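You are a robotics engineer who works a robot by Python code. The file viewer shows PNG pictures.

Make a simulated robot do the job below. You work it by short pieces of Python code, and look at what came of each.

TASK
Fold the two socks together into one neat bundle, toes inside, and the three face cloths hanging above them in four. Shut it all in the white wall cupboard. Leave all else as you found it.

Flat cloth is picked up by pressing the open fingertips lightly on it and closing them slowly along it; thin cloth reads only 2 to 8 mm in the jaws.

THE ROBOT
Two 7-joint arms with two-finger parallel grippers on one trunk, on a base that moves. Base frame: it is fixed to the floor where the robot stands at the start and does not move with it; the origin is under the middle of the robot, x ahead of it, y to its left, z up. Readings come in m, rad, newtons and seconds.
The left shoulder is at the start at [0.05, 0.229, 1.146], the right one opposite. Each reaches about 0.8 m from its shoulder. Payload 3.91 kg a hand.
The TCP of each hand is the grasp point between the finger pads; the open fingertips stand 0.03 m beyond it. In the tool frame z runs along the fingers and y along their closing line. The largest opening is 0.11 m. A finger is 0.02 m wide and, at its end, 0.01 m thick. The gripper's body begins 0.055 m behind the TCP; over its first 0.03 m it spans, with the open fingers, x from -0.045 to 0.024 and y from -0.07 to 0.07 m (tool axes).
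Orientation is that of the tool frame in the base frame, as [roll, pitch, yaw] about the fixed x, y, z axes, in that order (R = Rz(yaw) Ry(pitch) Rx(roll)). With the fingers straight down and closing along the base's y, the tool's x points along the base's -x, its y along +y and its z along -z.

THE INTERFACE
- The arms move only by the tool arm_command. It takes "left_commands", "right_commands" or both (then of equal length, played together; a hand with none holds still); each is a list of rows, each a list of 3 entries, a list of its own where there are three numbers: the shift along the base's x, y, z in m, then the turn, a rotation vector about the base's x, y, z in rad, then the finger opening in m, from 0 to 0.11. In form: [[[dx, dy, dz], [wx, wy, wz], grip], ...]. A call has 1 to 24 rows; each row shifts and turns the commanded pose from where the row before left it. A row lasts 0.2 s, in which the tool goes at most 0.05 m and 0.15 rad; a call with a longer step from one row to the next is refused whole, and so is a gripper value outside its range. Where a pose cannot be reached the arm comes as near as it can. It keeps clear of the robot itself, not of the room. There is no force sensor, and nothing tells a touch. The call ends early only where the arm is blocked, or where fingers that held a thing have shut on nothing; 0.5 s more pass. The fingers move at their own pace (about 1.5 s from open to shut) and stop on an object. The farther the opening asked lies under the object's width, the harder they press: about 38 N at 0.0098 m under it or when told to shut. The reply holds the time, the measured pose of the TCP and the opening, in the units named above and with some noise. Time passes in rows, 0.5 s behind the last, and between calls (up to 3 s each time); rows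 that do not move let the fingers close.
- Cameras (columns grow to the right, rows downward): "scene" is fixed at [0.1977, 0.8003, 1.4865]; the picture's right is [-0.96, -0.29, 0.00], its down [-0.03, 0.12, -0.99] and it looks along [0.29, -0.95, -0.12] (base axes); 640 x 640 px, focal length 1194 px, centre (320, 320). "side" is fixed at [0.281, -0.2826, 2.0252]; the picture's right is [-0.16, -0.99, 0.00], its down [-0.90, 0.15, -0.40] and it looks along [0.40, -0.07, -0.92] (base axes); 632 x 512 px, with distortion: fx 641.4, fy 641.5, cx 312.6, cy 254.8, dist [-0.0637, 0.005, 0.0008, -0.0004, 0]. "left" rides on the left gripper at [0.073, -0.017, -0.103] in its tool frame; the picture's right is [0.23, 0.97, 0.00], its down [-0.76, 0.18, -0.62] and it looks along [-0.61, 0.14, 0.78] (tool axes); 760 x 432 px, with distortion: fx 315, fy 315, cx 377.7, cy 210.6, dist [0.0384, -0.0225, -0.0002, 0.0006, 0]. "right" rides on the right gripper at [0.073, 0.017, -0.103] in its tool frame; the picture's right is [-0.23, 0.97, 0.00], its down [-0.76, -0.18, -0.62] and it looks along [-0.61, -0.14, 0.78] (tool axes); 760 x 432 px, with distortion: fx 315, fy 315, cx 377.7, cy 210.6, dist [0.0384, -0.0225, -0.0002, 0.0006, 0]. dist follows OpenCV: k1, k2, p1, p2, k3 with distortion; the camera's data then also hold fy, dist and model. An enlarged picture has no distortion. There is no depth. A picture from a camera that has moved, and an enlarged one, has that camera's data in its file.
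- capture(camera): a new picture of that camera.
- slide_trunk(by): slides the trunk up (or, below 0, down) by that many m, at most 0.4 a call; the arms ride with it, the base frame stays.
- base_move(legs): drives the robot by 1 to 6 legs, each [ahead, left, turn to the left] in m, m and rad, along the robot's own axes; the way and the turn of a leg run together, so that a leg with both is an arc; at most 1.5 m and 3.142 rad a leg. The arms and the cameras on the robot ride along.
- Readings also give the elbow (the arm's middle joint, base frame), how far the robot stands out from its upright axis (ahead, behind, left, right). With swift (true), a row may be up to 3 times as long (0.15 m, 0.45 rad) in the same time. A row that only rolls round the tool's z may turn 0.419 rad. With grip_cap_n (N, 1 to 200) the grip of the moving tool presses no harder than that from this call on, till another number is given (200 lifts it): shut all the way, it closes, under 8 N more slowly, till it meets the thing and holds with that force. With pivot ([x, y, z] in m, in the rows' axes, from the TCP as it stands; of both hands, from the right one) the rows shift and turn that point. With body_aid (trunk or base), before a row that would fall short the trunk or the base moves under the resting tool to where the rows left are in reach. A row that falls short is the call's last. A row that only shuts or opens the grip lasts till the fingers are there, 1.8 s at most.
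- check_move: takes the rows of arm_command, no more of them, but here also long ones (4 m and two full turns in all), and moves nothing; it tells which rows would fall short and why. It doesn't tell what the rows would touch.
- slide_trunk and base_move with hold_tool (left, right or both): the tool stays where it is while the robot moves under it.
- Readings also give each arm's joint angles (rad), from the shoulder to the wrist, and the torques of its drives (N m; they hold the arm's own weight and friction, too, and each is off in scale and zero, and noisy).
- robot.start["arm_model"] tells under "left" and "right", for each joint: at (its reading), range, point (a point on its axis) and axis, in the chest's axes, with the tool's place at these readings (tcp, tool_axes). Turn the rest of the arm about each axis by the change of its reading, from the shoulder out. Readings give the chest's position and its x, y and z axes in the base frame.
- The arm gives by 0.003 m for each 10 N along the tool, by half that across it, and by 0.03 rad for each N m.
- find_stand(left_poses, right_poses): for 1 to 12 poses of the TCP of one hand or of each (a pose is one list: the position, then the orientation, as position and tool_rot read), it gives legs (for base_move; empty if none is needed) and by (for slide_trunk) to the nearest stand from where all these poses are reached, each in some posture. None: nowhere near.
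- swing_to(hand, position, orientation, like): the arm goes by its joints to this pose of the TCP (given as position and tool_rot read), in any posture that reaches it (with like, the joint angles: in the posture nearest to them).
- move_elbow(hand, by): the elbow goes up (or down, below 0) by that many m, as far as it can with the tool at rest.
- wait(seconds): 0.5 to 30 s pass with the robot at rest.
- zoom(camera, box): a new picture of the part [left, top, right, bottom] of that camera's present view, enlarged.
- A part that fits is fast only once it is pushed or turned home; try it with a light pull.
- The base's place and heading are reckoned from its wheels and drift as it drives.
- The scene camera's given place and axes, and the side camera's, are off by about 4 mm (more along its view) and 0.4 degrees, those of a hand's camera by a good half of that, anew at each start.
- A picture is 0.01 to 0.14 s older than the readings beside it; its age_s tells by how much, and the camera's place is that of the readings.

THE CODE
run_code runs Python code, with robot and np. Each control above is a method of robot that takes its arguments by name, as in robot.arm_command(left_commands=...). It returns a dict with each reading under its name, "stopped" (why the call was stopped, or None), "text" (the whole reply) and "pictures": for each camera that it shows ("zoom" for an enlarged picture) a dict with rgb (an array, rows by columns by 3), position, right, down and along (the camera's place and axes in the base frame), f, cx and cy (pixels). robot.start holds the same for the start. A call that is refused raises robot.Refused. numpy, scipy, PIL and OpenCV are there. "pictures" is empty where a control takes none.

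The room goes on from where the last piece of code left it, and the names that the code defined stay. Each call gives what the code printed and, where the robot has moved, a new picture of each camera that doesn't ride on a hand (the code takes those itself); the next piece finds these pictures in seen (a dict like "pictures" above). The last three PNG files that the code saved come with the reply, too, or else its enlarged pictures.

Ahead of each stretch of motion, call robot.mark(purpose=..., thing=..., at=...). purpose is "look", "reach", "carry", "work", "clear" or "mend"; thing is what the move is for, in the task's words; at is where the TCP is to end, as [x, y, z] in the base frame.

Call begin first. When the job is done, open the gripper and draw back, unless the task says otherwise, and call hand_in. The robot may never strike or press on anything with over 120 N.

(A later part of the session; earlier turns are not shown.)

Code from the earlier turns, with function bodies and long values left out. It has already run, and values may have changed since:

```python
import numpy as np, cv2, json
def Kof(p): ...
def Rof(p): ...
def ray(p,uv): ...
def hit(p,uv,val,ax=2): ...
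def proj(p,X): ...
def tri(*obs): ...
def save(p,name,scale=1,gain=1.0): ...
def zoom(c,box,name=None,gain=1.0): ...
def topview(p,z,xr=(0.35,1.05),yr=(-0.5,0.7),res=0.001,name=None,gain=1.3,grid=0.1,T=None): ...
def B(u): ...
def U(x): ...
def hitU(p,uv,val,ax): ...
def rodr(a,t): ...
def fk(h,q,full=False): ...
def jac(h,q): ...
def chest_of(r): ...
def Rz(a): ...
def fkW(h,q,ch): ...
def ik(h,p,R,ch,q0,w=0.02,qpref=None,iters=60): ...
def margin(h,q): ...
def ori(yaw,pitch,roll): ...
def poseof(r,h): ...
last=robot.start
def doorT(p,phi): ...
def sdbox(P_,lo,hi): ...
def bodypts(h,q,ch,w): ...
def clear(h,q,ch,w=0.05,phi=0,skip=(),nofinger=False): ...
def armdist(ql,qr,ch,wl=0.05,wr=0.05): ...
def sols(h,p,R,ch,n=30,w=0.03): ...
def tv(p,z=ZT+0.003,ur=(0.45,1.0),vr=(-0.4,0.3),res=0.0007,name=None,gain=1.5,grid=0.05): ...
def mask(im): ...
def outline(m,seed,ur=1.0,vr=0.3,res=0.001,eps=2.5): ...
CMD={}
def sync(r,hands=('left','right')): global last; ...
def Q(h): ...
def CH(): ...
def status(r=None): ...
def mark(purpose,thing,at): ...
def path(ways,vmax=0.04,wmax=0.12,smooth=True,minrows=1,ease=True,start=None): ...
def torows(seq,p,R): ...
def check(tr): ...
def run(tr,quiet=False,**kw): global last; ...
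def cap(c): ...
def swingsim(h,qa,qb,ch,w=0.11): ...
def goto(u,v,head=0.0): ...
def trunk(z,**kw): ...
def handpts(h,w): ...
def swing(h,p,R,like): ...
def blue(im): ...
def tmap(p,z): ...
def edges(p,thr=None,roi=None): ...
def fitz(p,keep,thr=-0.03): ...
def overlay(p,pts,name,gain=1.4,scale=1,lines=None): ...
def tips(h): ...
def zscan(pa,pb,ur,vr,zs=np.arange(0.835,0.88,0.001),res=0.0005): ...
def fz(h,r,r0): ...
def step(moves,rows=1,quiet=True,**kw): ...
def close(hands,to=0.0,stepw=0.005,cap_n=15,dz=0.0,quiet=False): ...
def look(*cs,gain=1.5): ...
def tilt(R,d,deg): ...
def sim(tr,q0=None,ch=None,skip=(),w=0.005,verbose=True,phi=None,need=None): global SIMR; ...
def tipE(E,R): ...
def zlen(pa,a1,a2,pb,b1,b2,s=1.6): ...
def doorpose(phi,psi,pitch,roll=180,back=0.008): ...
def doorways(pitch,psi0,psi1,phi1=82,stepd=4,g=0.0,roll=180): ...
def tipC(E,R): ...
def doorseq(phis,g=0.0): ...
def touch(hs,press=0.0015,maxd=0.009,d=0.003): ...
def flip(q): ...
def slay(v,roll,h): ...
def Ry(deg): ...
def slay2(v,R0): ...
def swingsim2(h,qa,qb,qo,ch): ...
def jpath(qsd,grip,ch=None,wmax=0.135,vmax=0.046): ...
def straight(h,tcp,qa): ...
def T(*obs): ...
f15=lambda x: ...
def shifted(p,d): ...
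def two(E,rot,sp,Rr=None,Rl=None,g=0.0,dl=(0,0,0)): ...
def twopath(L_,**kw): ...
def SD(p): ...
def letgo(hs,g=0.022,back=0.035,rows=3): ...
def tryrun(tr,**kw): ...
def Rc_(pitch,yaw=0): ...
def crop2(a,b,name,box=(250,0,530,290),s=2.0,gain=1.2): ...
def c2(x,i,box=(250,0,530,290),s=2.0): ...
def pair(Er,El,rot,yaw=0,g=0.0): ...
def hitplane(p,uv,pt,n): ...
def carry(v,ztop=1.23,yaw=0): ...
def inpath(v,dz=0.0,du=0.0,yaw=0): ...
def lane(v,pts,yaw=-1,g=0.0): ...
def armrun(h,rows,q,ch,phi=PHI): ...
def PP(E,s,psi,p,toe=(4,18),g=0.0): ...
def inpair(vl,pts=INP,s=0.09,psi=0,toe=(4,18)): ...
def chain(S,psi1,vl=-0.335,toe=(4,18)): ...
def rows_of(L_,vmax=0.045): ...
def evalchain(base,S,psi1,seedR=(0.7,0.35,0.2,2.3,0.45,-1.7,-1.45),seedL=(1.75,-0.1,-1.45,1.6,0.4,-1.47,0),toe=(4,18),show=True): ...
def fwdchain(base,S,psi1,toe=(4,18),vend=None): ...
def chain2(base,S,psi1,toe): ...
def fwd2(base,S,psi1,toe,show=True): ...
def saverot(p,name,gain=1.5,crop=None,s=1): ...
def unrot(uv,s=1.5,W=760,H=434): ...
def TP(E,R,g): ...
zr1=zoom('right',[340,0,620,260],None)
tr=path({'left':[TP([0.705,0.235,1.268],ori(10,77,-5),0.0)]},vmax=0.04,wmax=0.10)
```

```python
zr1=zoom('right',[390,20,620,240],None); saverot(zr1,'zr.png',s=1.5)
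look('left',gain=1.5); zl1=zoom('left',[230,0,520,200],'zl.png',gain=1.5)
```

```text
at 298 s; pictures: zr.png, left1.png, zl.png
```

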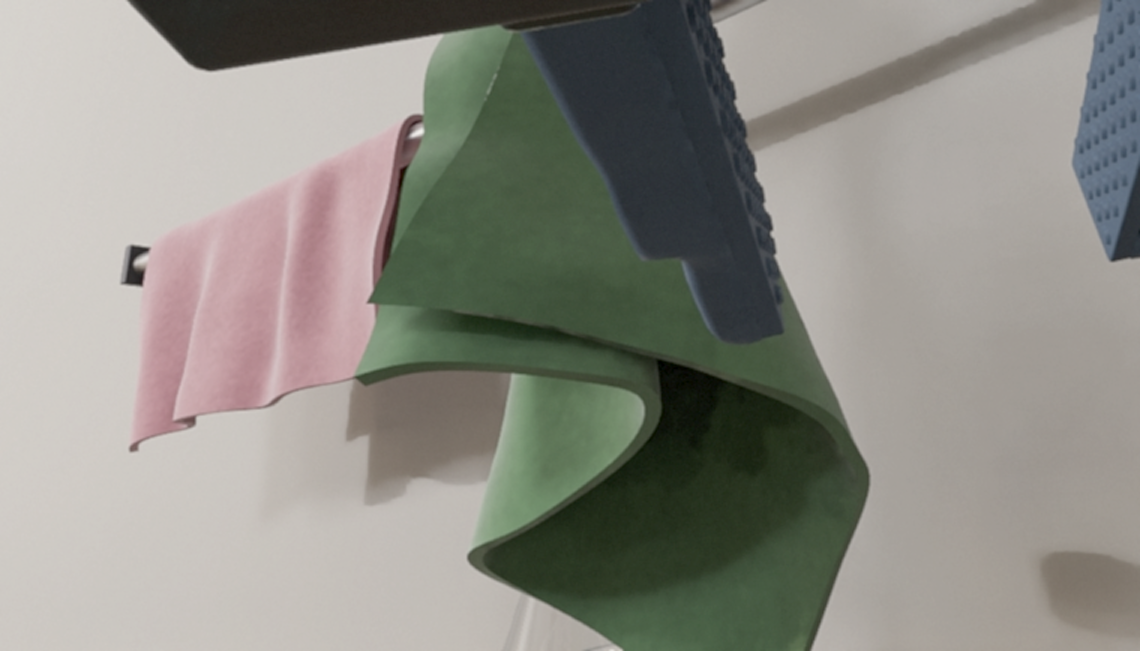

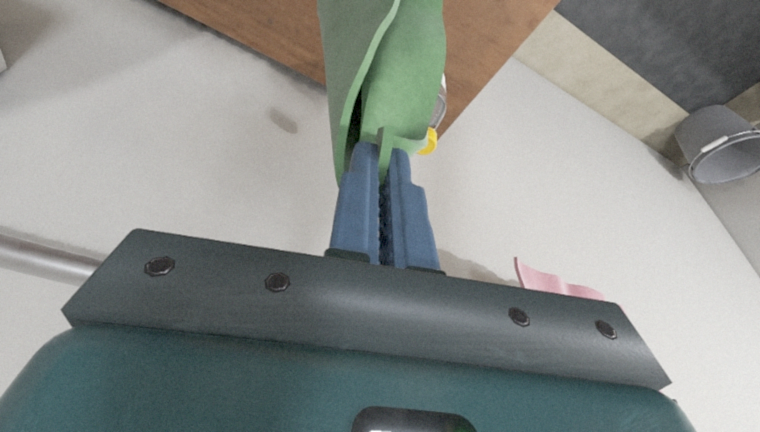

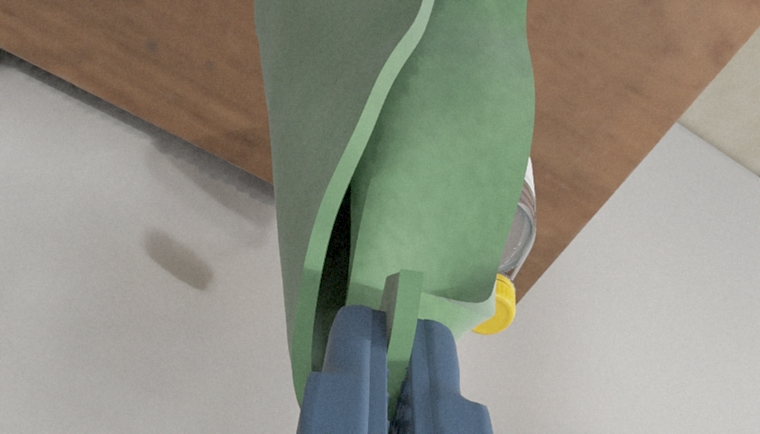

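```python
zs=zoom('side',[0,200,110,340],'zs.png',gain=1.5)
tl_=CMD['left'][0]+0.03*CMD['left'][1][:,2]; print('left tips',tl_.round(3),'cam',U(np.array(zr1['position'])).round(3))
for nm,uv in[('B',(370,302)),('BC1',(560,332)),('BC2',(740,378)),('lobe',(868,480)),('D',(360,380)),('edge',(490,95))]:
    print(nm,[ (hitU(zr1,unrot(uv),u,0).round(3).tolist(),round(float(np.linalg.norm(hitU(zr1,unrot(uv),u,0)-tl_)),3)) for u in(0.62,0.65,0.68,0.71,0.75)])
for uv in[(428,5),(385,80),(340,180)]: print(uv,[hitU(zl1,uv,z,2).round(3) for z in(1.2,1.15,1.1,1.05)])
```

```text
left tips [0.705 0.235 1.268] cam [0.484 0.037 1.008]
B [([0.62, 0.221, 1.081], 0.205), ([0.65, 0.262, 1.098], 0.181), ([0.68, 0.303, 1.114], 0.17), ([0.71, 0.343, 1.13], 0.175), ([0.75, 0.397, 1.152], 0.205)]
BC1 [([0.62, 0.169, 1.06], 0.234), ([0.65, 0.199, 1.071], 0.208), ([0.68, 0.228, 1.082], 0.187), ([0.71, 0.257, 1.094], 0.176), ([0.75, 0.296, 1.109], 0.176)]
BC2 [([0.62, 0.131, 1.04], 0.264), ([0.65, 0.152, 1.048], 0.242), ([0.68, 0.173, 1.055], 0.224), ([0.71, 0.193, 1.062], 0.21), ([0.75, 0.221, 1.072], 0.202)]
lobe [([0.62, 0.111, 1.019], 0.291), ([0.65, 0.127, 1.022], 0.274), ([0.68, 0.143, 1.025], 0.261), ([0.71, 0.159, 1.027], 0.252), ([0.75, 0.181, 1.031], 0.248)]
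D [([0.62, 0.224, 1.065], 0.22), ([0.65, 0.265, 1.078], 0.2), ([0.68, 0.306, 1.091], 0.192), ([0.71, 0.347, 1.104], 0.199), ([0.75, 0.401, 1.12], 0.227)]
edge [([0.62, 0.186, 1.117], 0.18), ([0.65, 0.219, 1.141], 0.139), ([0.68, 0.252, 1.166], 0.107), ([0.71, 0.285, 1.19], 0.093), ([0.75, 0.328, 1.222], 0.113)]
(428, 5) [array([0.664, 0.22 , 1.2  ]), array([0.679, 0.227, 1.15 ]), array([0.693, 0.233, 1.1  ]), array([0.707, 0.24 , 1.05 ])]
(385, 80) [array([0.684, 0.219, 1.2  ]), array([0.703, 0.225, 1.15 ]), array([0.723, 0.232, 1.1  ]), array([0.743, 0.238, 1.05 ])]
(340, 180) [array([0.714, 0.22 , 1.2  ]), array([0.742, 0.227, 1.15 ]), array([0.769, 0.234, 1.1  ]), array([0.797, 0.241, 1.05 ])]
at 298 s; pictures: zs.png
```

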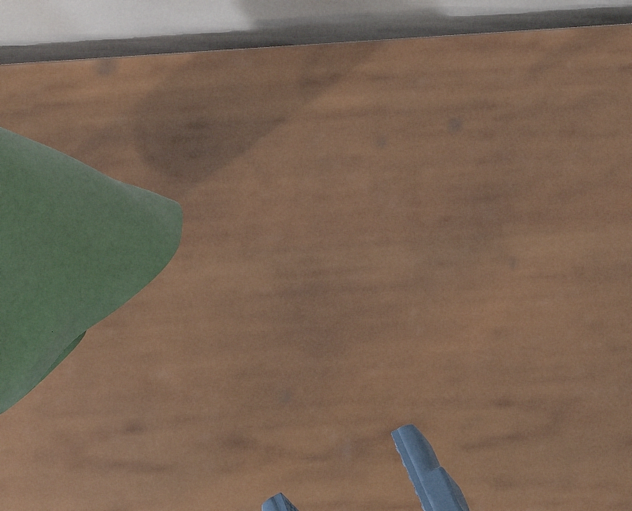

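```python
Rb=ori(24,6,0)
tr=path({'right':[TP([0.572,0.175,1.09],Rb,0.05)]},vmax=0.03); sim(tr,need=0.015)
mark('mend','green face cloth',tr['right'][-1][0])
run(tr)
zr2=zoom('right',[280,0,580,260],None); saverot(zr2,'zr.png',s=1.5)
```

```text
sim right 5 rows err 0.0 margin 0.05 clear (0.034, 'trunk:body', 4) dq 0.14 q [ 1.32  0.4  -1.53  2.44 -0.1  -1.61  1.44] elb [ 0.48 -0.19  1.08]
 arms (0.187, 'upper-body', 4)
t 299.1 stopped None chest [0.15  0.143 1.15 ] -0.007
  left [0.6994 0.2336 1.2987] cmd-meas [-0.0011  0.0002 -0.0015] [ 0.001 -0.004  0.001] w 0.0031 q [ 2.36  0.08 -2.03  0.73  2.21 -1.77  0.84] elb [0.43 0.38 1.36] tau [12.37, 1.38, 4.98, -4.13, -0.04, 0.14, 0.06]
  right [0.5447 0.1629 1.0941] cmd-meas [ 0.0001 -0.     -0.001 ] [-0.003  0.003  0.003] w 0.0499 q [ 1.33  0.4  -1.54  2.44 -0.1  -1.61  1.45] elb [ 0.48 -0.19  1.08] tau [9.33, -0.63, 7.36, 1.82, -0.82, 0.14, -0.03]
at 299 s; pictures: scene, side, zr.png
```

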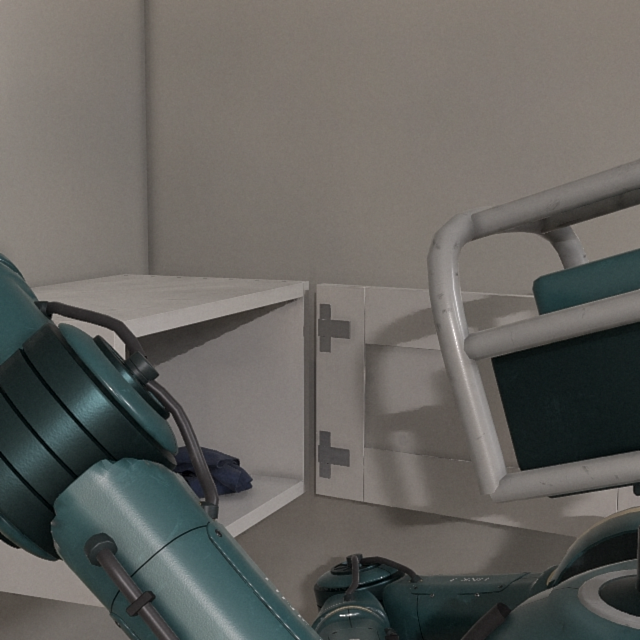

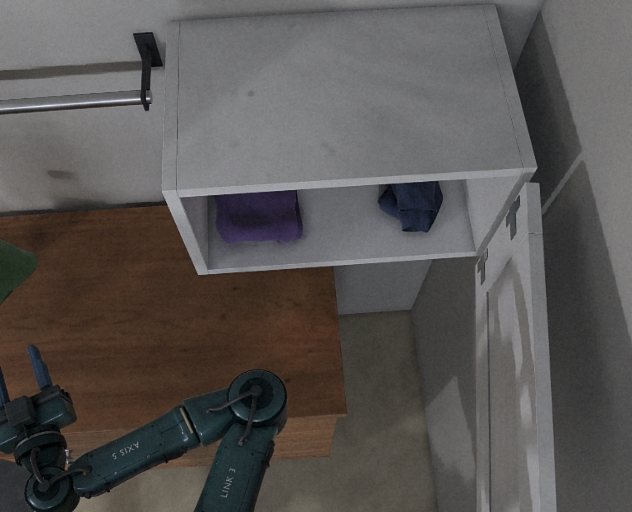

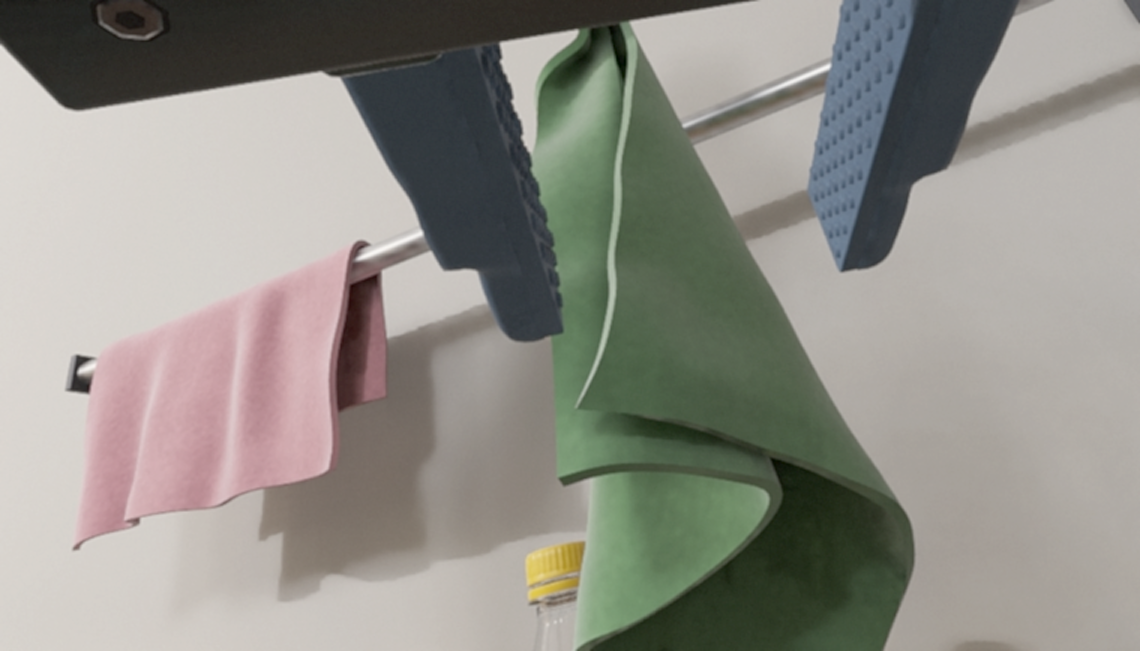

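```python
tp,R=poseof(last,'right')
for nm,a,b in[('B',(370,302),(577,407)),('D',(360,380),(562,481)),('inner',(655,410),(775,495)),('lobe',(868,480),(913,550)),('cross',(658,360),(772,457))]:
    X,e=T((zr1,unrot(a)),(zr2,unrot(b))); print(nm,X,e,(R.T@(X-tp)).round(3),np.linalg.norm(X-tl_).round(3))
# edge curves by epipolar matching
def match(pa,A_,pb,B_,n=8):
    A_=np.array(A_,float);B_=np.array(B_,float)
    f=lambda C,t:np.array([np.interp(t,np.linspace(0,1,len(C)),C[:,k]) for k in(0,1)])
    for t in np.linspace(0,1,n):
        r=[T((pa,f(A_,t)),(pb,f(B_,s))) for s in np.linspace(0,1,120)]; i=np.argmin([x[1][0] for x in r]); print('  ',r[i][0],r[i][1][0])
print('edge BA'); match(zr2,[unrot(x) for x in[(577,407),(600,350),(611,290),(612,250),(617,190)]],zr1,[unrot(x) for x in[(370,302),(392,255),(420,205),(455,155),(485,105),(505,50)]],5)
print('edge BC'); match(zr2,[unrot(x) for x in[(577,407),(640,416),(700,432),(772,457)]],zr1,[unrot(x) for x in[(370,302),(460,310),(560,332),(658,360),(740,380)]],4)
print('edge DC'); match(zr2,[unrot(x) for x in[(562,481),(600,470),(650,468),(700,472),(760,482)]],zr1,[unrot(x) for x in[(360,380),(410,368),(480,366),(560,372),(635,385)]],5)
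```

```text
B [0.6301 0.2351 1.0875] [0.0005, 0.0005] [-0.004  0.031  0.107] 0.195
D [0.6363 0.2458 1.0725] [0.0002, 0.0002] [0.01  0.039 0.119] 0.208
inner [0.6897 0.2061 1.0584] [0.0021, 0.0021] [ 0.02  -0.019  0.153] 0.212
lobe [0.7518 0.1814 1.0345] [0.0038, 0.0038] [ 0.039 -0.067  0.202] 0.244
cross [0.6895 0.2037 1.0697] [0.0011, 0.0011] [ 0.009 -0.021  0.151] 0.201
edge BA
   [0.6306 0.2352 1.088 ] 0.0001
   [0.6314 0.2263 1.1009] 0.0
   [0.6414 0.2244 1.1202] 0.0
   [0.6519 0.2262 1.1374] 0.0
   [0.66   0.2237 1.1616] 0.0
edge BC
   [0.6301 0.2351 1.0875] 0.0005
   [0.6292 0.2174 1.0802] 0.0
   [0.6515 0.2107 1.0765] 0.0
   [0.6736 0.1991 1.0682] 0.0
edge DC
   [0.6397 0.2476 1.0735] 0.0
   [0.6752 0.254  1.0802] 0.0
   [0.6384 0.2215 1.069 ] 0.0003
   [0.6109 0.1982 1.0602] 0.0
   [0.5872 0.1787 1.0516] 0.0
at 299 s; pictures: none, as the robot has not moved
```

```python
Rb=ori(11,12,0); E2=np.array([0.6545,0.2193,1.103]); E1=E2-0.04*Rb[:,2]
tr=path({'right':[TP(E1,Rb,0.04)]},vmax=0.025); sim(tr,need=0.015)
run(tr)
zr3=zoom('right',[300,20,560,240],None); saverot(zr3,'zr.png',s=1.5)
```

```text
sim right 4 rows err 0.0 margin 0.12 clear (0.039, 'trunk:body', 0) dq 0.11 q [ 1.39  0.12 -1.42  2.13  0.08 -1.82  1.41] elb [ 0.5  -0.11  1.1 ]
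 arms (0.134, 'upper-body', 3)
t 300.7 stopped None chest [0.15  0.143 1.15 ] -0.007
  left [0.6994 0.2338 1.2988] cmd-meas [-0.0011  0.     -0.0016] [ 0.001 -0.004 -0.001] w 0.0031 q [ 2.36  0.08 -2.03  0.73  2.21 -1.77  0.84] elb [0.43 0.38 1.36] tau [12.39, 1.31, 5.05, -4.09, -0.08, 0.18, 0.05]
  right [0.5869 0.2064 1.1182] cmd-meas [ 0.0004 -0.0002 -0.0006] [ 0.002  0.004 -0.001] w 0.039 q [ 1.39  0.12 -1.42  2.14  0.08 -1.82  1.41] elb [ 0.5  -0.11  1.1 ] tau [10.97, -1.33, 7.98, 1.09, -0.81, 0.11, 0.0]
at 301 s; pictures: scene, side, zr.png
```

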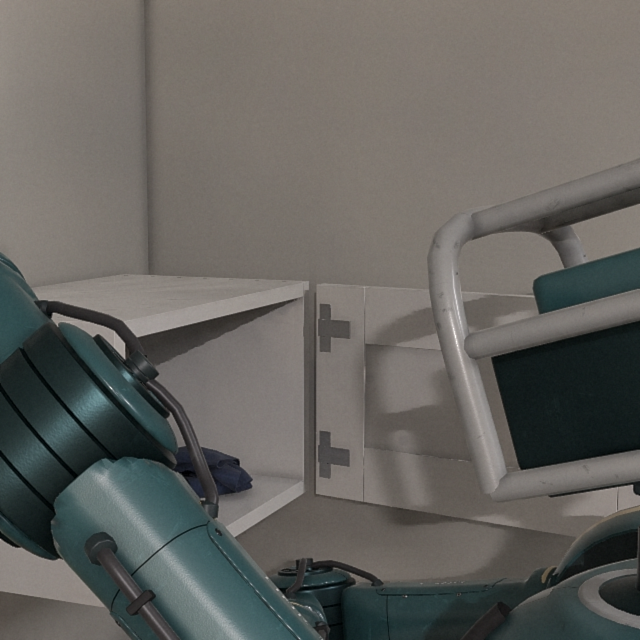

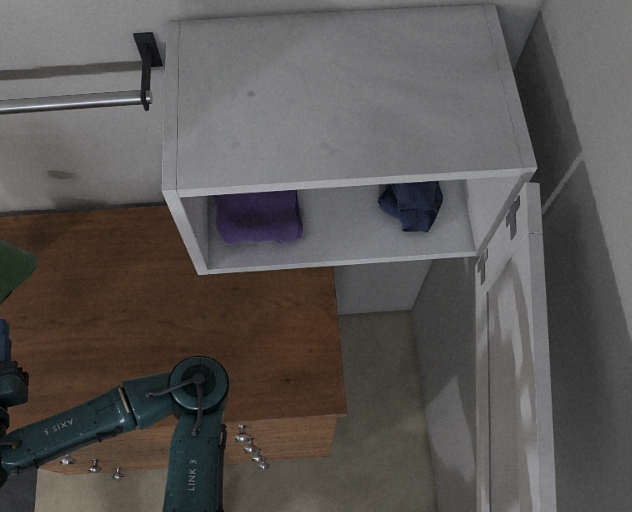

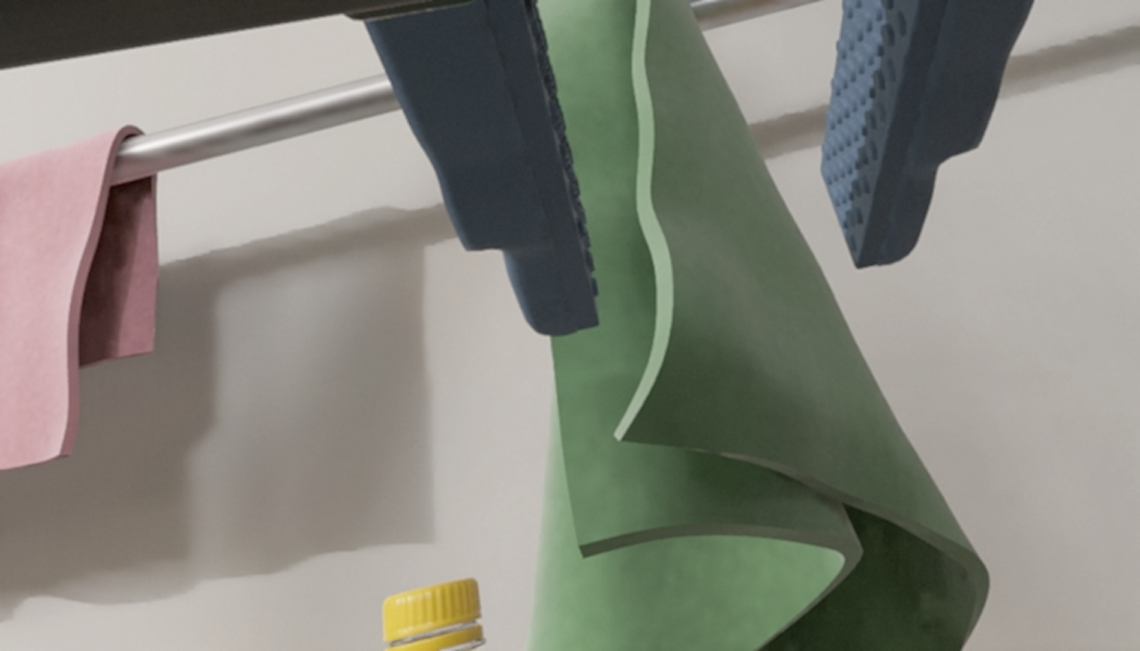

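```python
tp,R=poseof(last,'right')
for nm,a,b,c in[('B',(370,302),(577,407),(619,437)),('D',(360,380),(562,481),(582,551))]:
    X,e=T((zr1,unrot(a)),(zr2,unrot(b)),(zr3,unrot(c))); print(nm,X,e,(R.T@(X-tp)).round(4))
    X,e=T((zr2,unrot(b)),(zr3,unrot(c))); print(nm,X,e,(R.T@(X-tp)).round(4))
for uv in[(650,380),(664,320),(660,260),(644,200)]:
    r=[T((zr3,unrot(uv)),(zr1,unrot((np.interp(y,[50,105,155,205,255,302],[505,485,455,420,392,370]),y)))) for y in np.arange(50,303,2.)]; i=np.argmin([x[1][0] for x in r]); print(uv,r[i][0],(R.T@(r[i][0]-tp)).round(4))
print('left finger tip corner',[(R.T@(hitplane(zr3,unrot(uv),tp+0.03*R[:,2],R[:,2])-tp)).round(4) for uv in[(597,324),(858,267)]])
```

```text
B [0.6316 0.2366 1.0882] [0.0007, 0.0008, 0.0005] [0.0192 0.0211 0.0547]
B [0.6348 0.2375 1.0891] [0.0003, 0.0003] [0.0176 0.0214 0.0578]
D [0.6377 0.2472 1.0731] [0.0004, 0.0006, 0.0004] [0.0323 0.0304 0.0657]
D [0.6409 0.2484 1.0736] [0.0002, 0.0002] [0.0311 0.031  0.0688]
(650, 380) [0.631 0.23  1.096] [0.0119 0.0148 0.0513]
(664, 320) [0.6337 0.2262 1.1058] [0.002  0.0105 0.0512]
(660, 260) [0.6411 0.2258 1.1186] [-0.012   0.0086  0.0556]
(644, 200) [0.6517 0.2282 1.135 ] [-0.0303  0.0089  0.0629]
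left finger tip corner [array([0.01  , 0.0212, 0.03  ]), array([ 0.01  , -0.0201,  0.03  ])]
at 301 s; pictures: none, as the robot has not moved
```

```python
p0,Rb=CMD['right']; yv=Rb[:,1]; zv=Rb[:,2]
p1=p0+0.041*zv-0.002*yv
tr={'right':[(p0+(p1-p0)*t,Rb,0.04) for t in(0.3,0.7,1.0)]+[(p1+yv*0.011*t,Rb,0.04-0.025*t) for t in(0.33,0.66,1.0)]+[(p1+yv*0.013,Rb,0.0)]*2}
sim(tr,need=0.015)
mark('mend','green face cloth',tr['right'][-1][0])
run(tr,grip_cap_n=18)
zr3=zoom('right',[300,20,560,240],None); saverot(zr3,'zr.png',s=1.3)
```

```text
sim right 8 rows err 0.0 margin 0.23 clear (0.079, 'trunk:body', 0) dq 0.06 q [ 1.39  0.1  -1.43  1.98  0.07 -1.69  1.41] elb [ 0.5 -0.1  1.1]
 arms (0.139, 'upper-body', 0)
t 302.8 stopped None chest [0.15  0.143 1.15 ] -0.007
  left [0.6994 0.2338 1.2988] cmd-meas [-0.0011  0.     -0.0016] [ 0.001 -0.004  0.001] w 0.0031 q [ 2.36  0.08 -2.03  0.73  2.21 -1.77  0.84] elb [0.43 0.38 1.36] tau [12.27, 1.27, 4.63, -3.97, -0.06, 0.2, 0.05]
  right [0.6241 0.2246 1.1096] cmd-meas [ 0.0004  0.0001 -0.0006] [-0.003 -0.001  0.001] w 0.011 q [ 1.38  0.1  -1.42  1.98  0.07 -1.69  1.4 ] elb [ 0.5 -0.1  1.1] tau [11.31, -1.57, 8.53, 1.21, -0.88, 0.13, 0.05]
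at 303 s; pictures: scene, side, zr.png
```

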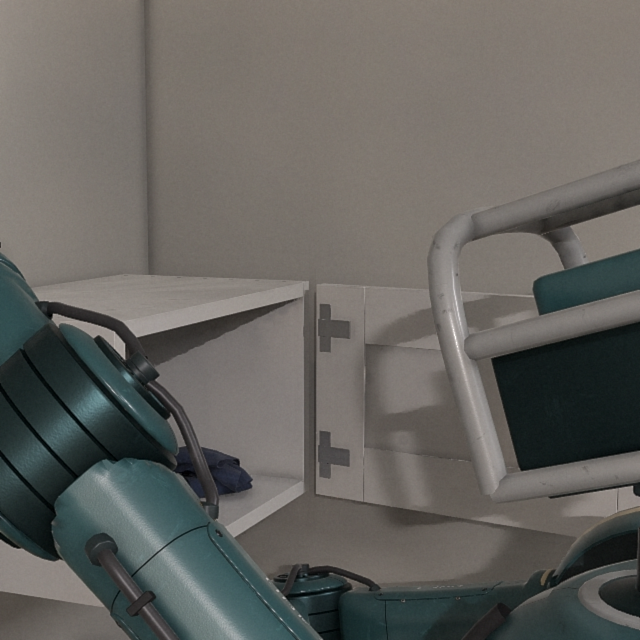

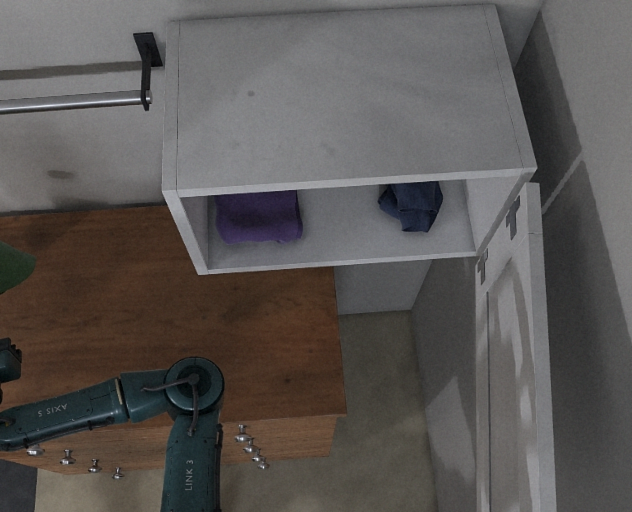

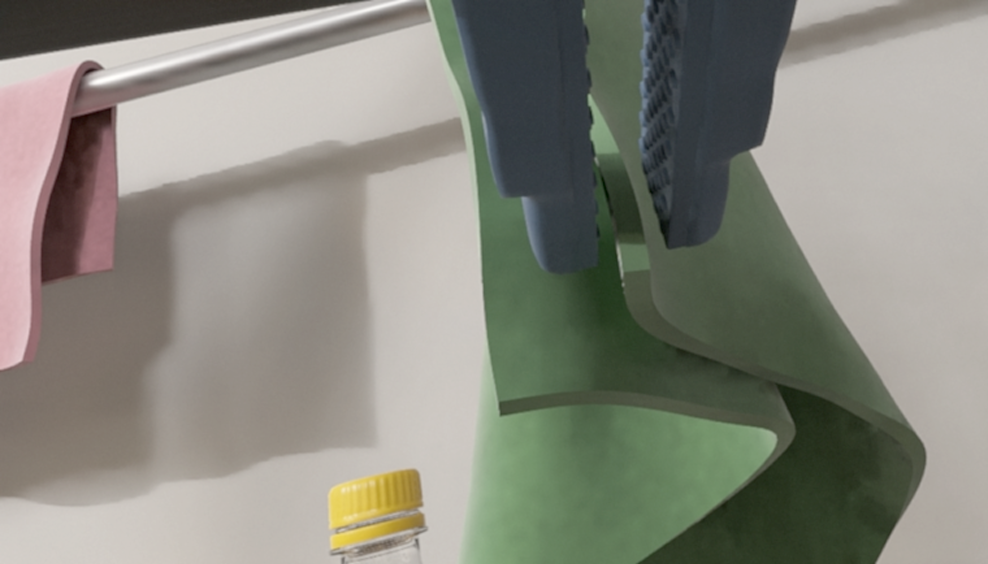

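```python
r=robot.capture(camera='right'); print(r.get('right_gripper_width'),r.get('time'))
zr3=zoom('right',[320,80,460,220],None); saverot(zr3,'zr.png',s=1.3)
```

```text
None None
at 305 s; pictures: zr.png
```

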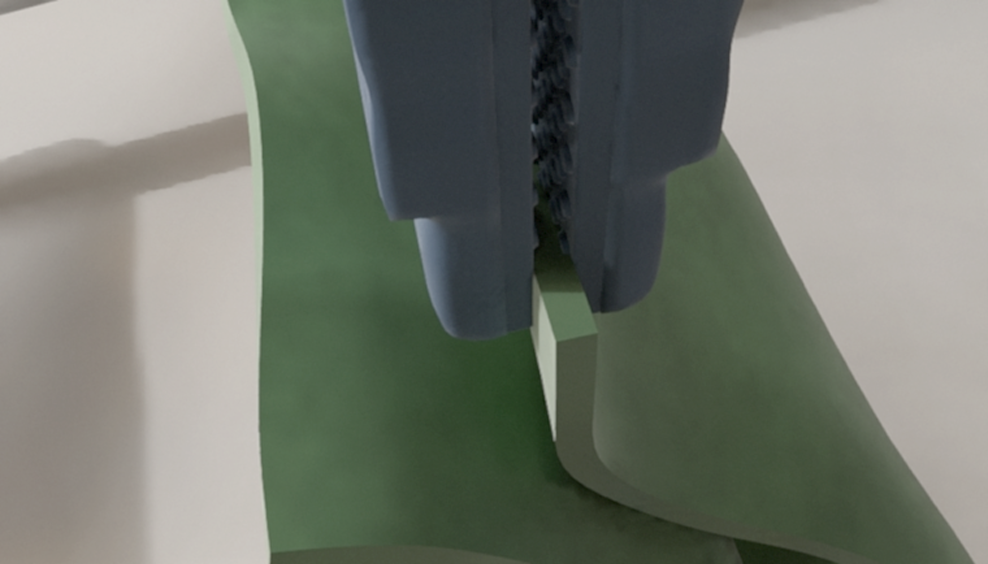

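```python
F0=PP([0.605,0.14,1.20],0.195,8,36,(0,0))
tr=path({'left':[TP([0.665,0.243,1.25],ori(10,62,45),0.0),F0[1]],'right':[TP([0.642,0.125,1.145],ori(10,24,-45),0.0),F0[0]]},vmax=0.035,wmax=0.12); sim(tr,need=0.015)
print('max tip distance',max(np.linalg.norm(a[0]+0.03*a[1][:,2]-b[0]-0.03*b[1][:,2]) for a,b in zip(tr['left'],tr['right'])))
mark('mend','green face cloth',tr['right'][-1][0])
run(tr)
look('left','right',gain=1.4); zs=zoom('side',[0,240,200,420],'zs.png',gain=1.4)
```

```text
sim left 17 rows err 0.0 margin 0.26 clear (0.084, 'trunk:fore', 16) dq 0.09 q [ 2.64  0.48 -1.95  2.17  1.51 -1.36  0.19] elb [0.34 0.5  1.4 ]
 sim right 17 rows err 0.0 margin 0.3 clear (0.104, 'trunk:body', 0) dq 0.12 q [ 1.97  0.69 -1.31  2.17  1.2  -1.59 -0.26] elb [ 0.43 -0.27  1.25]
 arms (0.058, 'body-body', 11)
max tip distance 0.19500000000000003
t 308.7 stopped None chest [0.15  0.143 1.15 ] -0.007
  left [0.5684 0.2333 1.219 ] cmd-meas [-0.001  -0.0002 -0.0014] [ 0.002 -0.006 -0.005] w 0.0031 q [ 2.64  0.48 -1.94  2.15  1.52 -1.37  0.18] elb [0.35 0.5  1.4 ] tau [7.62, -0.09, 6.34, -4.59, -0.79, -0.11, -0.06]
  right [0.5945 0.0404 1.2178] cmd-meas [ 0.0001 -0.0003 -0.0002] [-0.002  0.001 -0.001] w 0.0028 q [ 1.94  0.69 -1.29  2.17  1.18 -1.61 -0.27] elb [ 0.43 -0.27  1.25] tau [10.39, -1.02, 7.36, -3.1, -0.64, 0.1, -0.1]
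at 310 s; pictures: scene, side, left1.png, right1.png, zs.png
```

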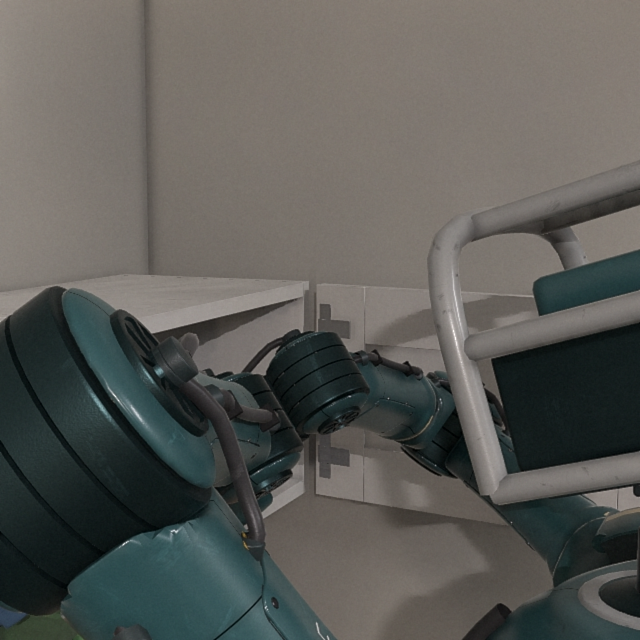

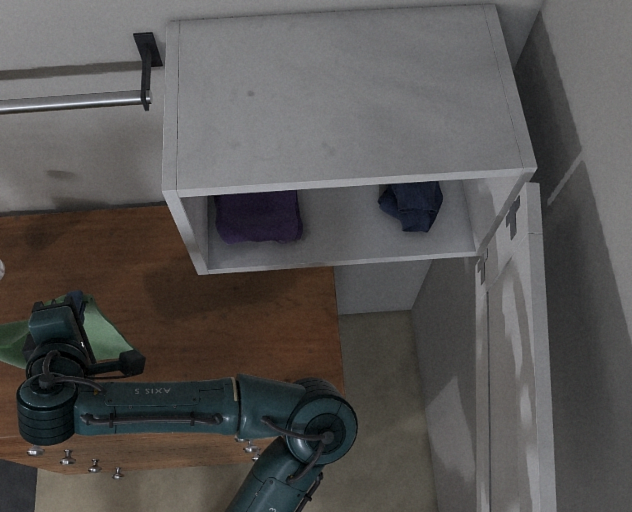

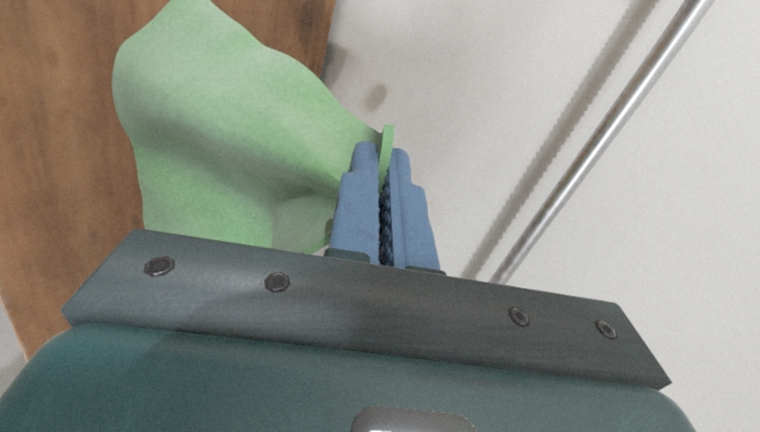

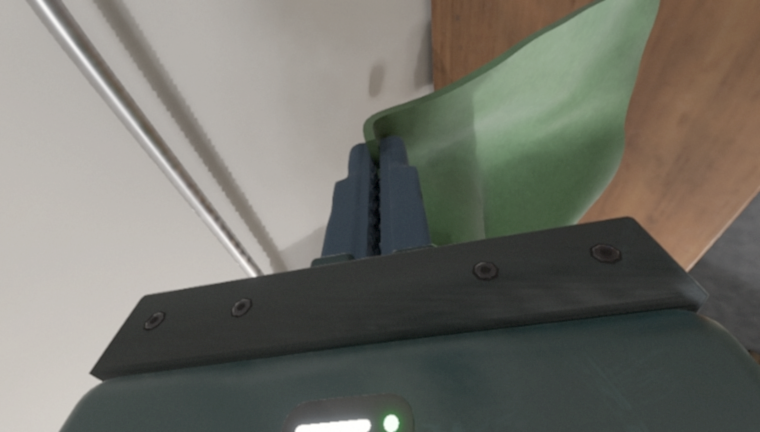

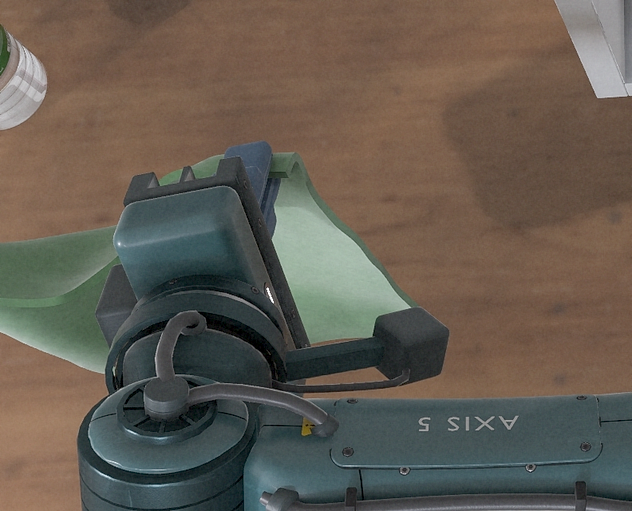

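```python
def fwd3(S,psi1,toe,sp=0.225,sr=0.088):
    ch_=CH(); A,Bq,C2=chain2(ch_[0],S,psi1,toe); qs={h:Q(h) for h in('left','right')}
    for nm,L_ in(('fold',[(CMD['right']+(0,),CMD['left']+(0,))]+A[1:]),('pinch',A[-1:]+Bq),('carry',C2)):
        qs=sim(rows_of(L_),q0=qs,ch=ch_,verbose=False); print('   ',nm,{k:round(float(x),3) for k,x in SIMR.items()},qs['right'].round(2),qs['left'].round(2))
fwd3((0.67,0.15),8,(16,5))
tr=twopath([PP([0.60,0.14,1.15],0.216,8,39,(0,0))],vmax=0.02); sim(tr,need=0.015)
mark('work','green face cloth',tr['right'][-1][0])
run(tr)
look('left',gain=1.4); zs=zoom('side',[0,240,200,420],'zs.png',gain=1.4)
```

```text
fold {'err': 0.0, 'clear': 0.04, 'arms': 0.099, 'margin': 0.225, 'dq': 0.151} [ 1.36  0.72 -1.72  2.28  0.52 -1.39 -0.02] [ 1.92  0.29 -2.27  2.29  0.8  -1.36  0.79]
    pinch {'err': 0.0, 'clear': 0.036, 'arms': 0.034, 'margin': 0.212, 'dq': 0.399} [ 1.18  0.27 -1.35  1.69  0.95 -1.62  1.18] [ 1.64 -0.02 -2.04  0.81  2.03 -1.34 -2.26]
    carry {'err': 0.0, 'clear': 0.07, 'arms': 0.029, 'margin': 0.092, 'dq': 0.346} [ 1.92  1.01 -1.39  2.31  0.77 -1.39 -0.25] [ 2.45  0.11 -1.94  1.87  0.89 -1.06  0.37]
 sim right 4 rows err 0.0 margin 0.26 clear (0.11, 'trunk:body', 2) dq 0.03 q [ 1.87  0.75 -1.34  2.25  1.14 -1.58 -0.24] elb [ 0.43 -0.28  1.22]
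 sim left 4 rows err 0.0 margin 0.25 clear (0.073, 'trunk:fore', 3) dq 0.03 q [ 2.57  0.5  -1.99  2.27  1.44 -1.34  0.28] elb [0.36 0.5  1.38]
 arms (0.103, 'body-body', 0)
t 310.8 stopped None chest [0.15  0.143 1.149] -0.007
  left [0.562  0.244  1.1695] cmd-meas [-0.0002 -0.0003 -0.0006] [ 0.003  0.002 -0.007] w 0.0031 q [ 2.57  0.5  -1.99  2.26  1.44 -1.35  0.29] elb [0.36 0.5  1.38] tau [7.32, -0.21, 6.59, -4.44, -0.52, -0.24, -0.13]
  right [0.5919 0.0295 1.1693] cmd-meas [ 0.      0.0003 -0.0004] [-0.002 -0.002  0.001] w 0.0028 q [ 1.87  0.75 -1.35  2.25  1.15 -1.57 -0.23] elb [ 0.43 -0.28  1.23] tau [9.74, -1.01, 7.45, -2.64, -0.63, 0.14, -0.13]
at 311 s; pictures: scene, side, left1.png, zs.png
```

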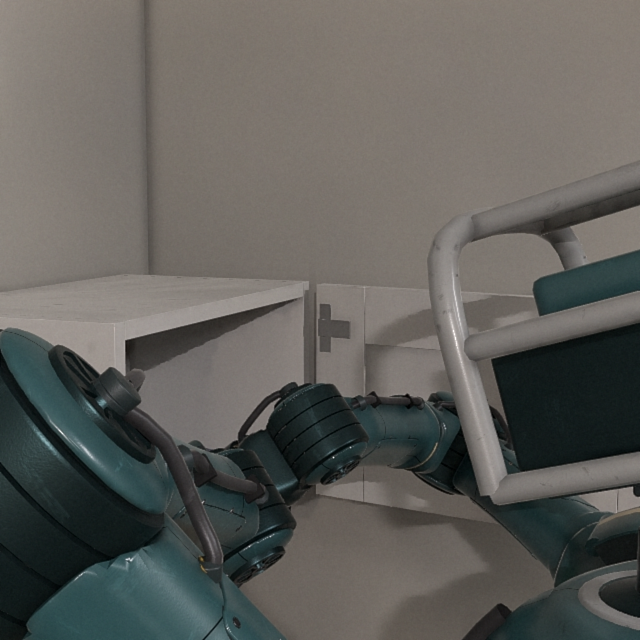

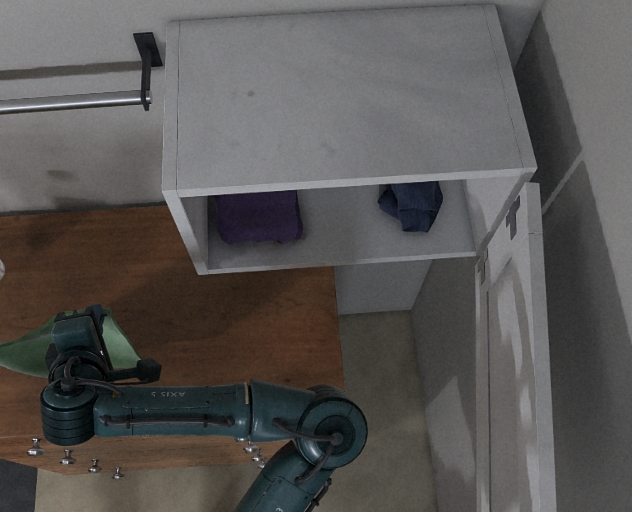

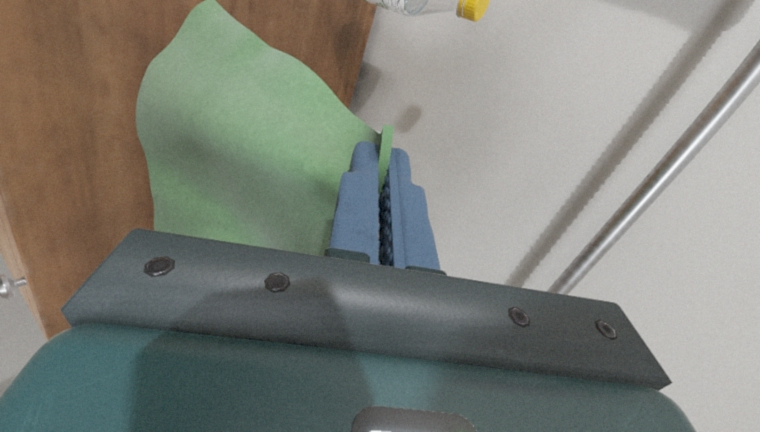

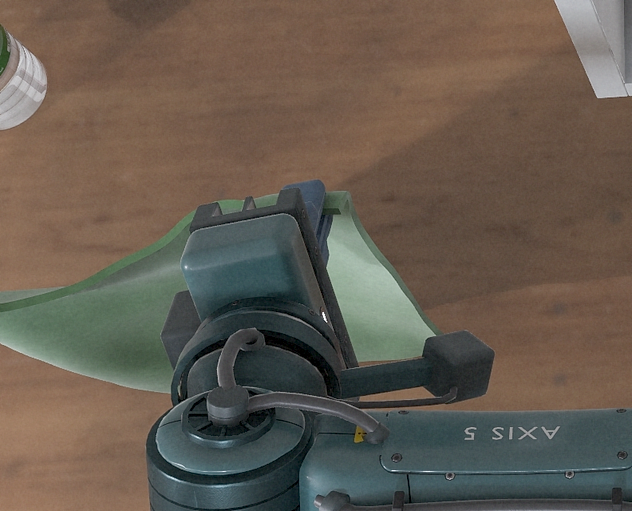

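```python
S=np.array([0.67,0.15,0]); psi1=8; fdir=Rz(np.radians(psi1))@[1,0,0]
def FP(a,z,p,sp,g=0.0): return PP(S+fdir*a+[0,0,z],sp,psi1,p,(0,0),g)
L_=[FP(-0.075,1.10,41,0.225),FP(-0.057,1.083,42,0.227),FP(-0.03,1.069,43,0.227),FP(0.015,1.027,45,0.227),FP(0.06,0.975,45,0.227)]
tr=twopath(L_,vmax=0.02); sim(tr,need=0.015)
mark('work','green face cloth',tr['right'][-1][0])
run(tr)
look('left','right',gain=1.3); zs=zoom('side',[0,240,200,420],'zs.png',gain=1.4)
```

```text
sim right 13 rows err 0.0 margin 0.2 clear (0.056, 'cleft:cam', 12) dq 0.06 q [ 1.54  0.6  -1.59  1.81  0.81 -1.19 -0.36] elb [ 0.46 -0.25  1.14]
 sim left 13 rows err 0.0 margin 0.17 clear (0.069, 'trunk:fore', 1) dq 0.05 q [ 2.08  0.45 -2.25  1.94  0.99 -1.08  0.29] elb [0.46 0.49 1.28]
 arms (0.122, 'body-body', 0)
t 314.5 stopped None chest [0.15  0.143 1.15 ] -0.007
  left [0.6931 0.2677 0.9974] cmd-meas [-0.0005  0.0001 -0.0012] [-0.002  0.002 -0.003] w 0.0031 q [ 2.05  0.47 -2.2   1.93  0.97 -1.11  0.26] elb [0.46 0.5  1.27] tau [11.32, -0.14, 7.98, -3.04, -0.53, -0.42, 0.02]
  right [0.7244 0.0441 0.9959] cmd-meas [-0.0002 -0.0011  0.0003] [-0.002  0.001 -0.003] w 0.0028 q [ 1.53  0.6  -1.58  1.81  0.81 -1.19 -0.36] elb [ 0.46 -0.25  1.14] tau [13.3, 0.14, 8.91, 0.27, -0.61, -0.13, 0.0]
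at 315 s; pictures: scene, side, left1.png, right1.png, zs.png
```

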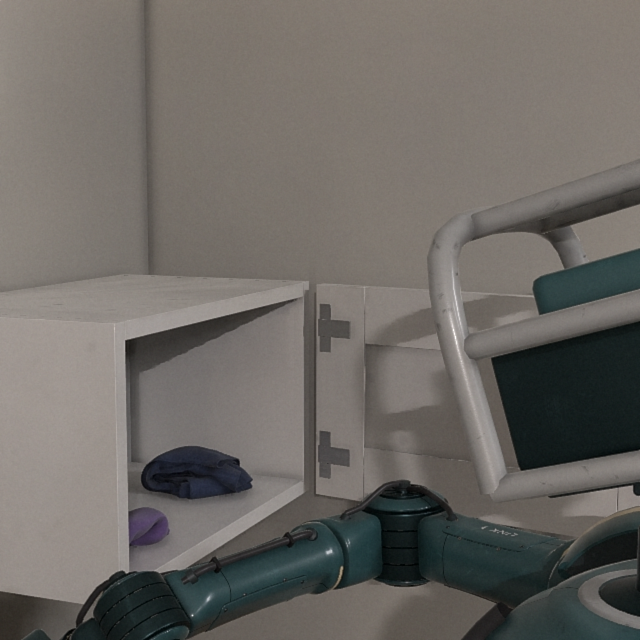

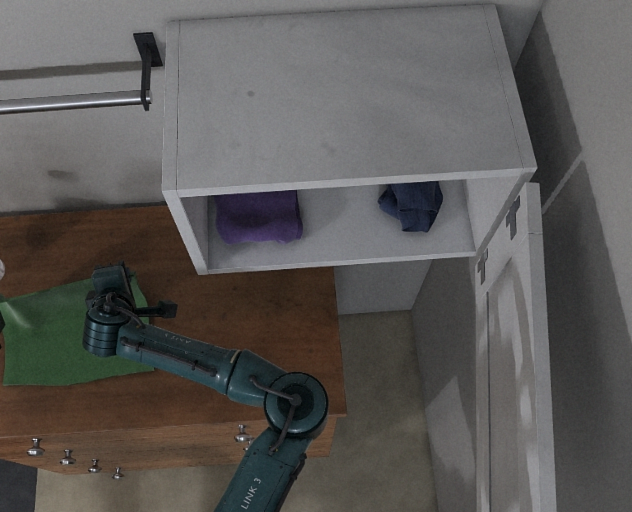

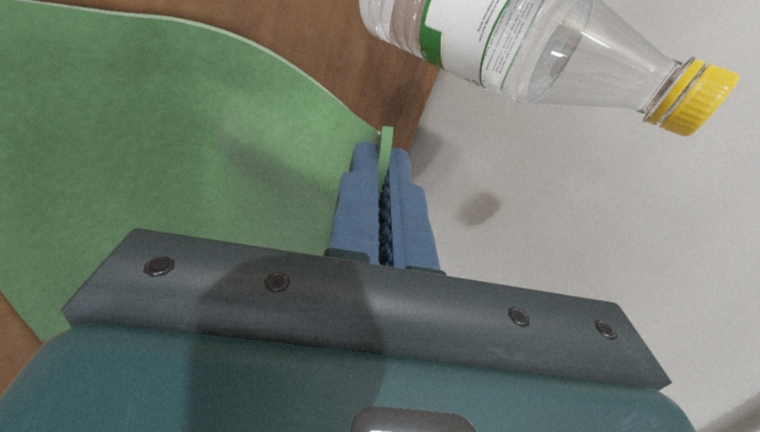

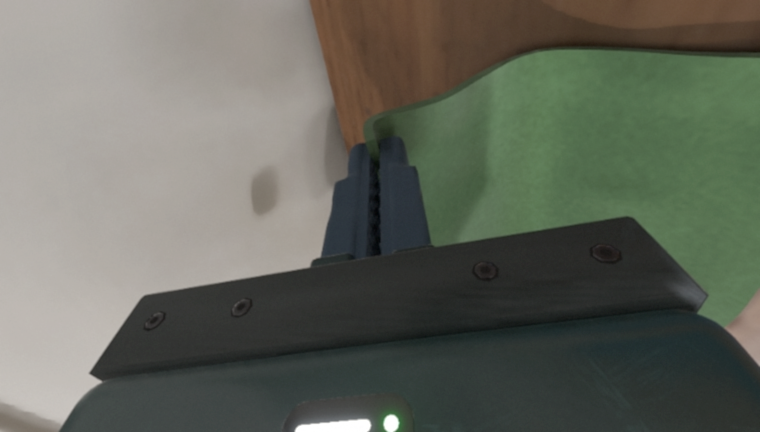

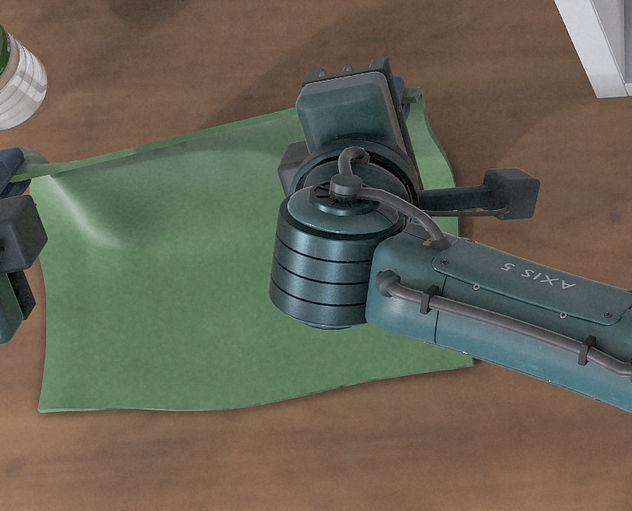

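```python
for uv in[(38,411),(472,364),(230,407),(46,280),(458,200)]: print(uv,hitU(SD(zs),uv,0.862,2).round(4))
L_=[FP(0.068,0.957,45,0.227),FP(0.04,0.953,46,0.226),FP(0.005,0.937,47,0.226),FP(-0.018,0.912,48,0.226)]
tr=twopath(L_,vmax=0.02); sim(tr,need=0.015)
mark('work','green face cloth',tr['right'][-1][0])
run(tr)
look('left','right',gain=1.3); zs=zoom('side',[0,250,200,410],'zs.png',gain=1.4)
```

```text
(38, 411) [0.5898 0.2961 0.862 ]
(472, 364) [0.5996 0.0149 0.862 ]
(230, 407) [0.583  0.1716 0.862 ]
(46, 280) [0.6785 0.3014 0.862 ]
(458, 200) [0.7143 0.0271 0.862 ]
 sim right 7 rows err 0.0 margin 0.45 clear (0.056, 'cleft:cam', 0) dq 0.09 q [ 1.42  0.7  -1.66  2.06  0.66 -1.27 -0.19] elb [ 0.44 -0.27  1.11]
 sim left 7 rows err 0.0 margin 0.34 clear (0.072, 'dresser:body', 6) dq 0.08 q [ 1.93  0.45 -2.22  2.14  0.83 -1.24  0.51] elb [0.47 0.49 1.24]
 arms (0.13, 'body-body', 2)
t 316.6 stopped None chest [0.15  0.143 1.15 ] -0.007
  left [0.617  0.2566 0.935 ] cmd-meas [-0.0005  0.     -0.0007] [-0.004 -0.001 -0.005] w 0.0031 q [ 1.94  0.44 -2.24  2.14  0.84 -1.24  0.52] elb [0.47 0.49 1.24] tau [10.52, -0.08, 7.63, -1.46, -0.31, -0.26, -0.11]
  right [0.6474 0.0332 0.9347] cmd-meas [ 0.0006 -0.0004 -0.0004] [-0.005 -0.001  0.003] w 0.0028 q [ 1.41  0.7  -1.64  2.07  0.66 -1.27 -0.19] elb [ 0.44 -0.27  1.11] tau [11.47, -0.24, 8.26, 0.87, -0.49, -0.02, -0.07]
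at 317 s; pictures: scene, side, left1.png, right1.png, zs.png
```

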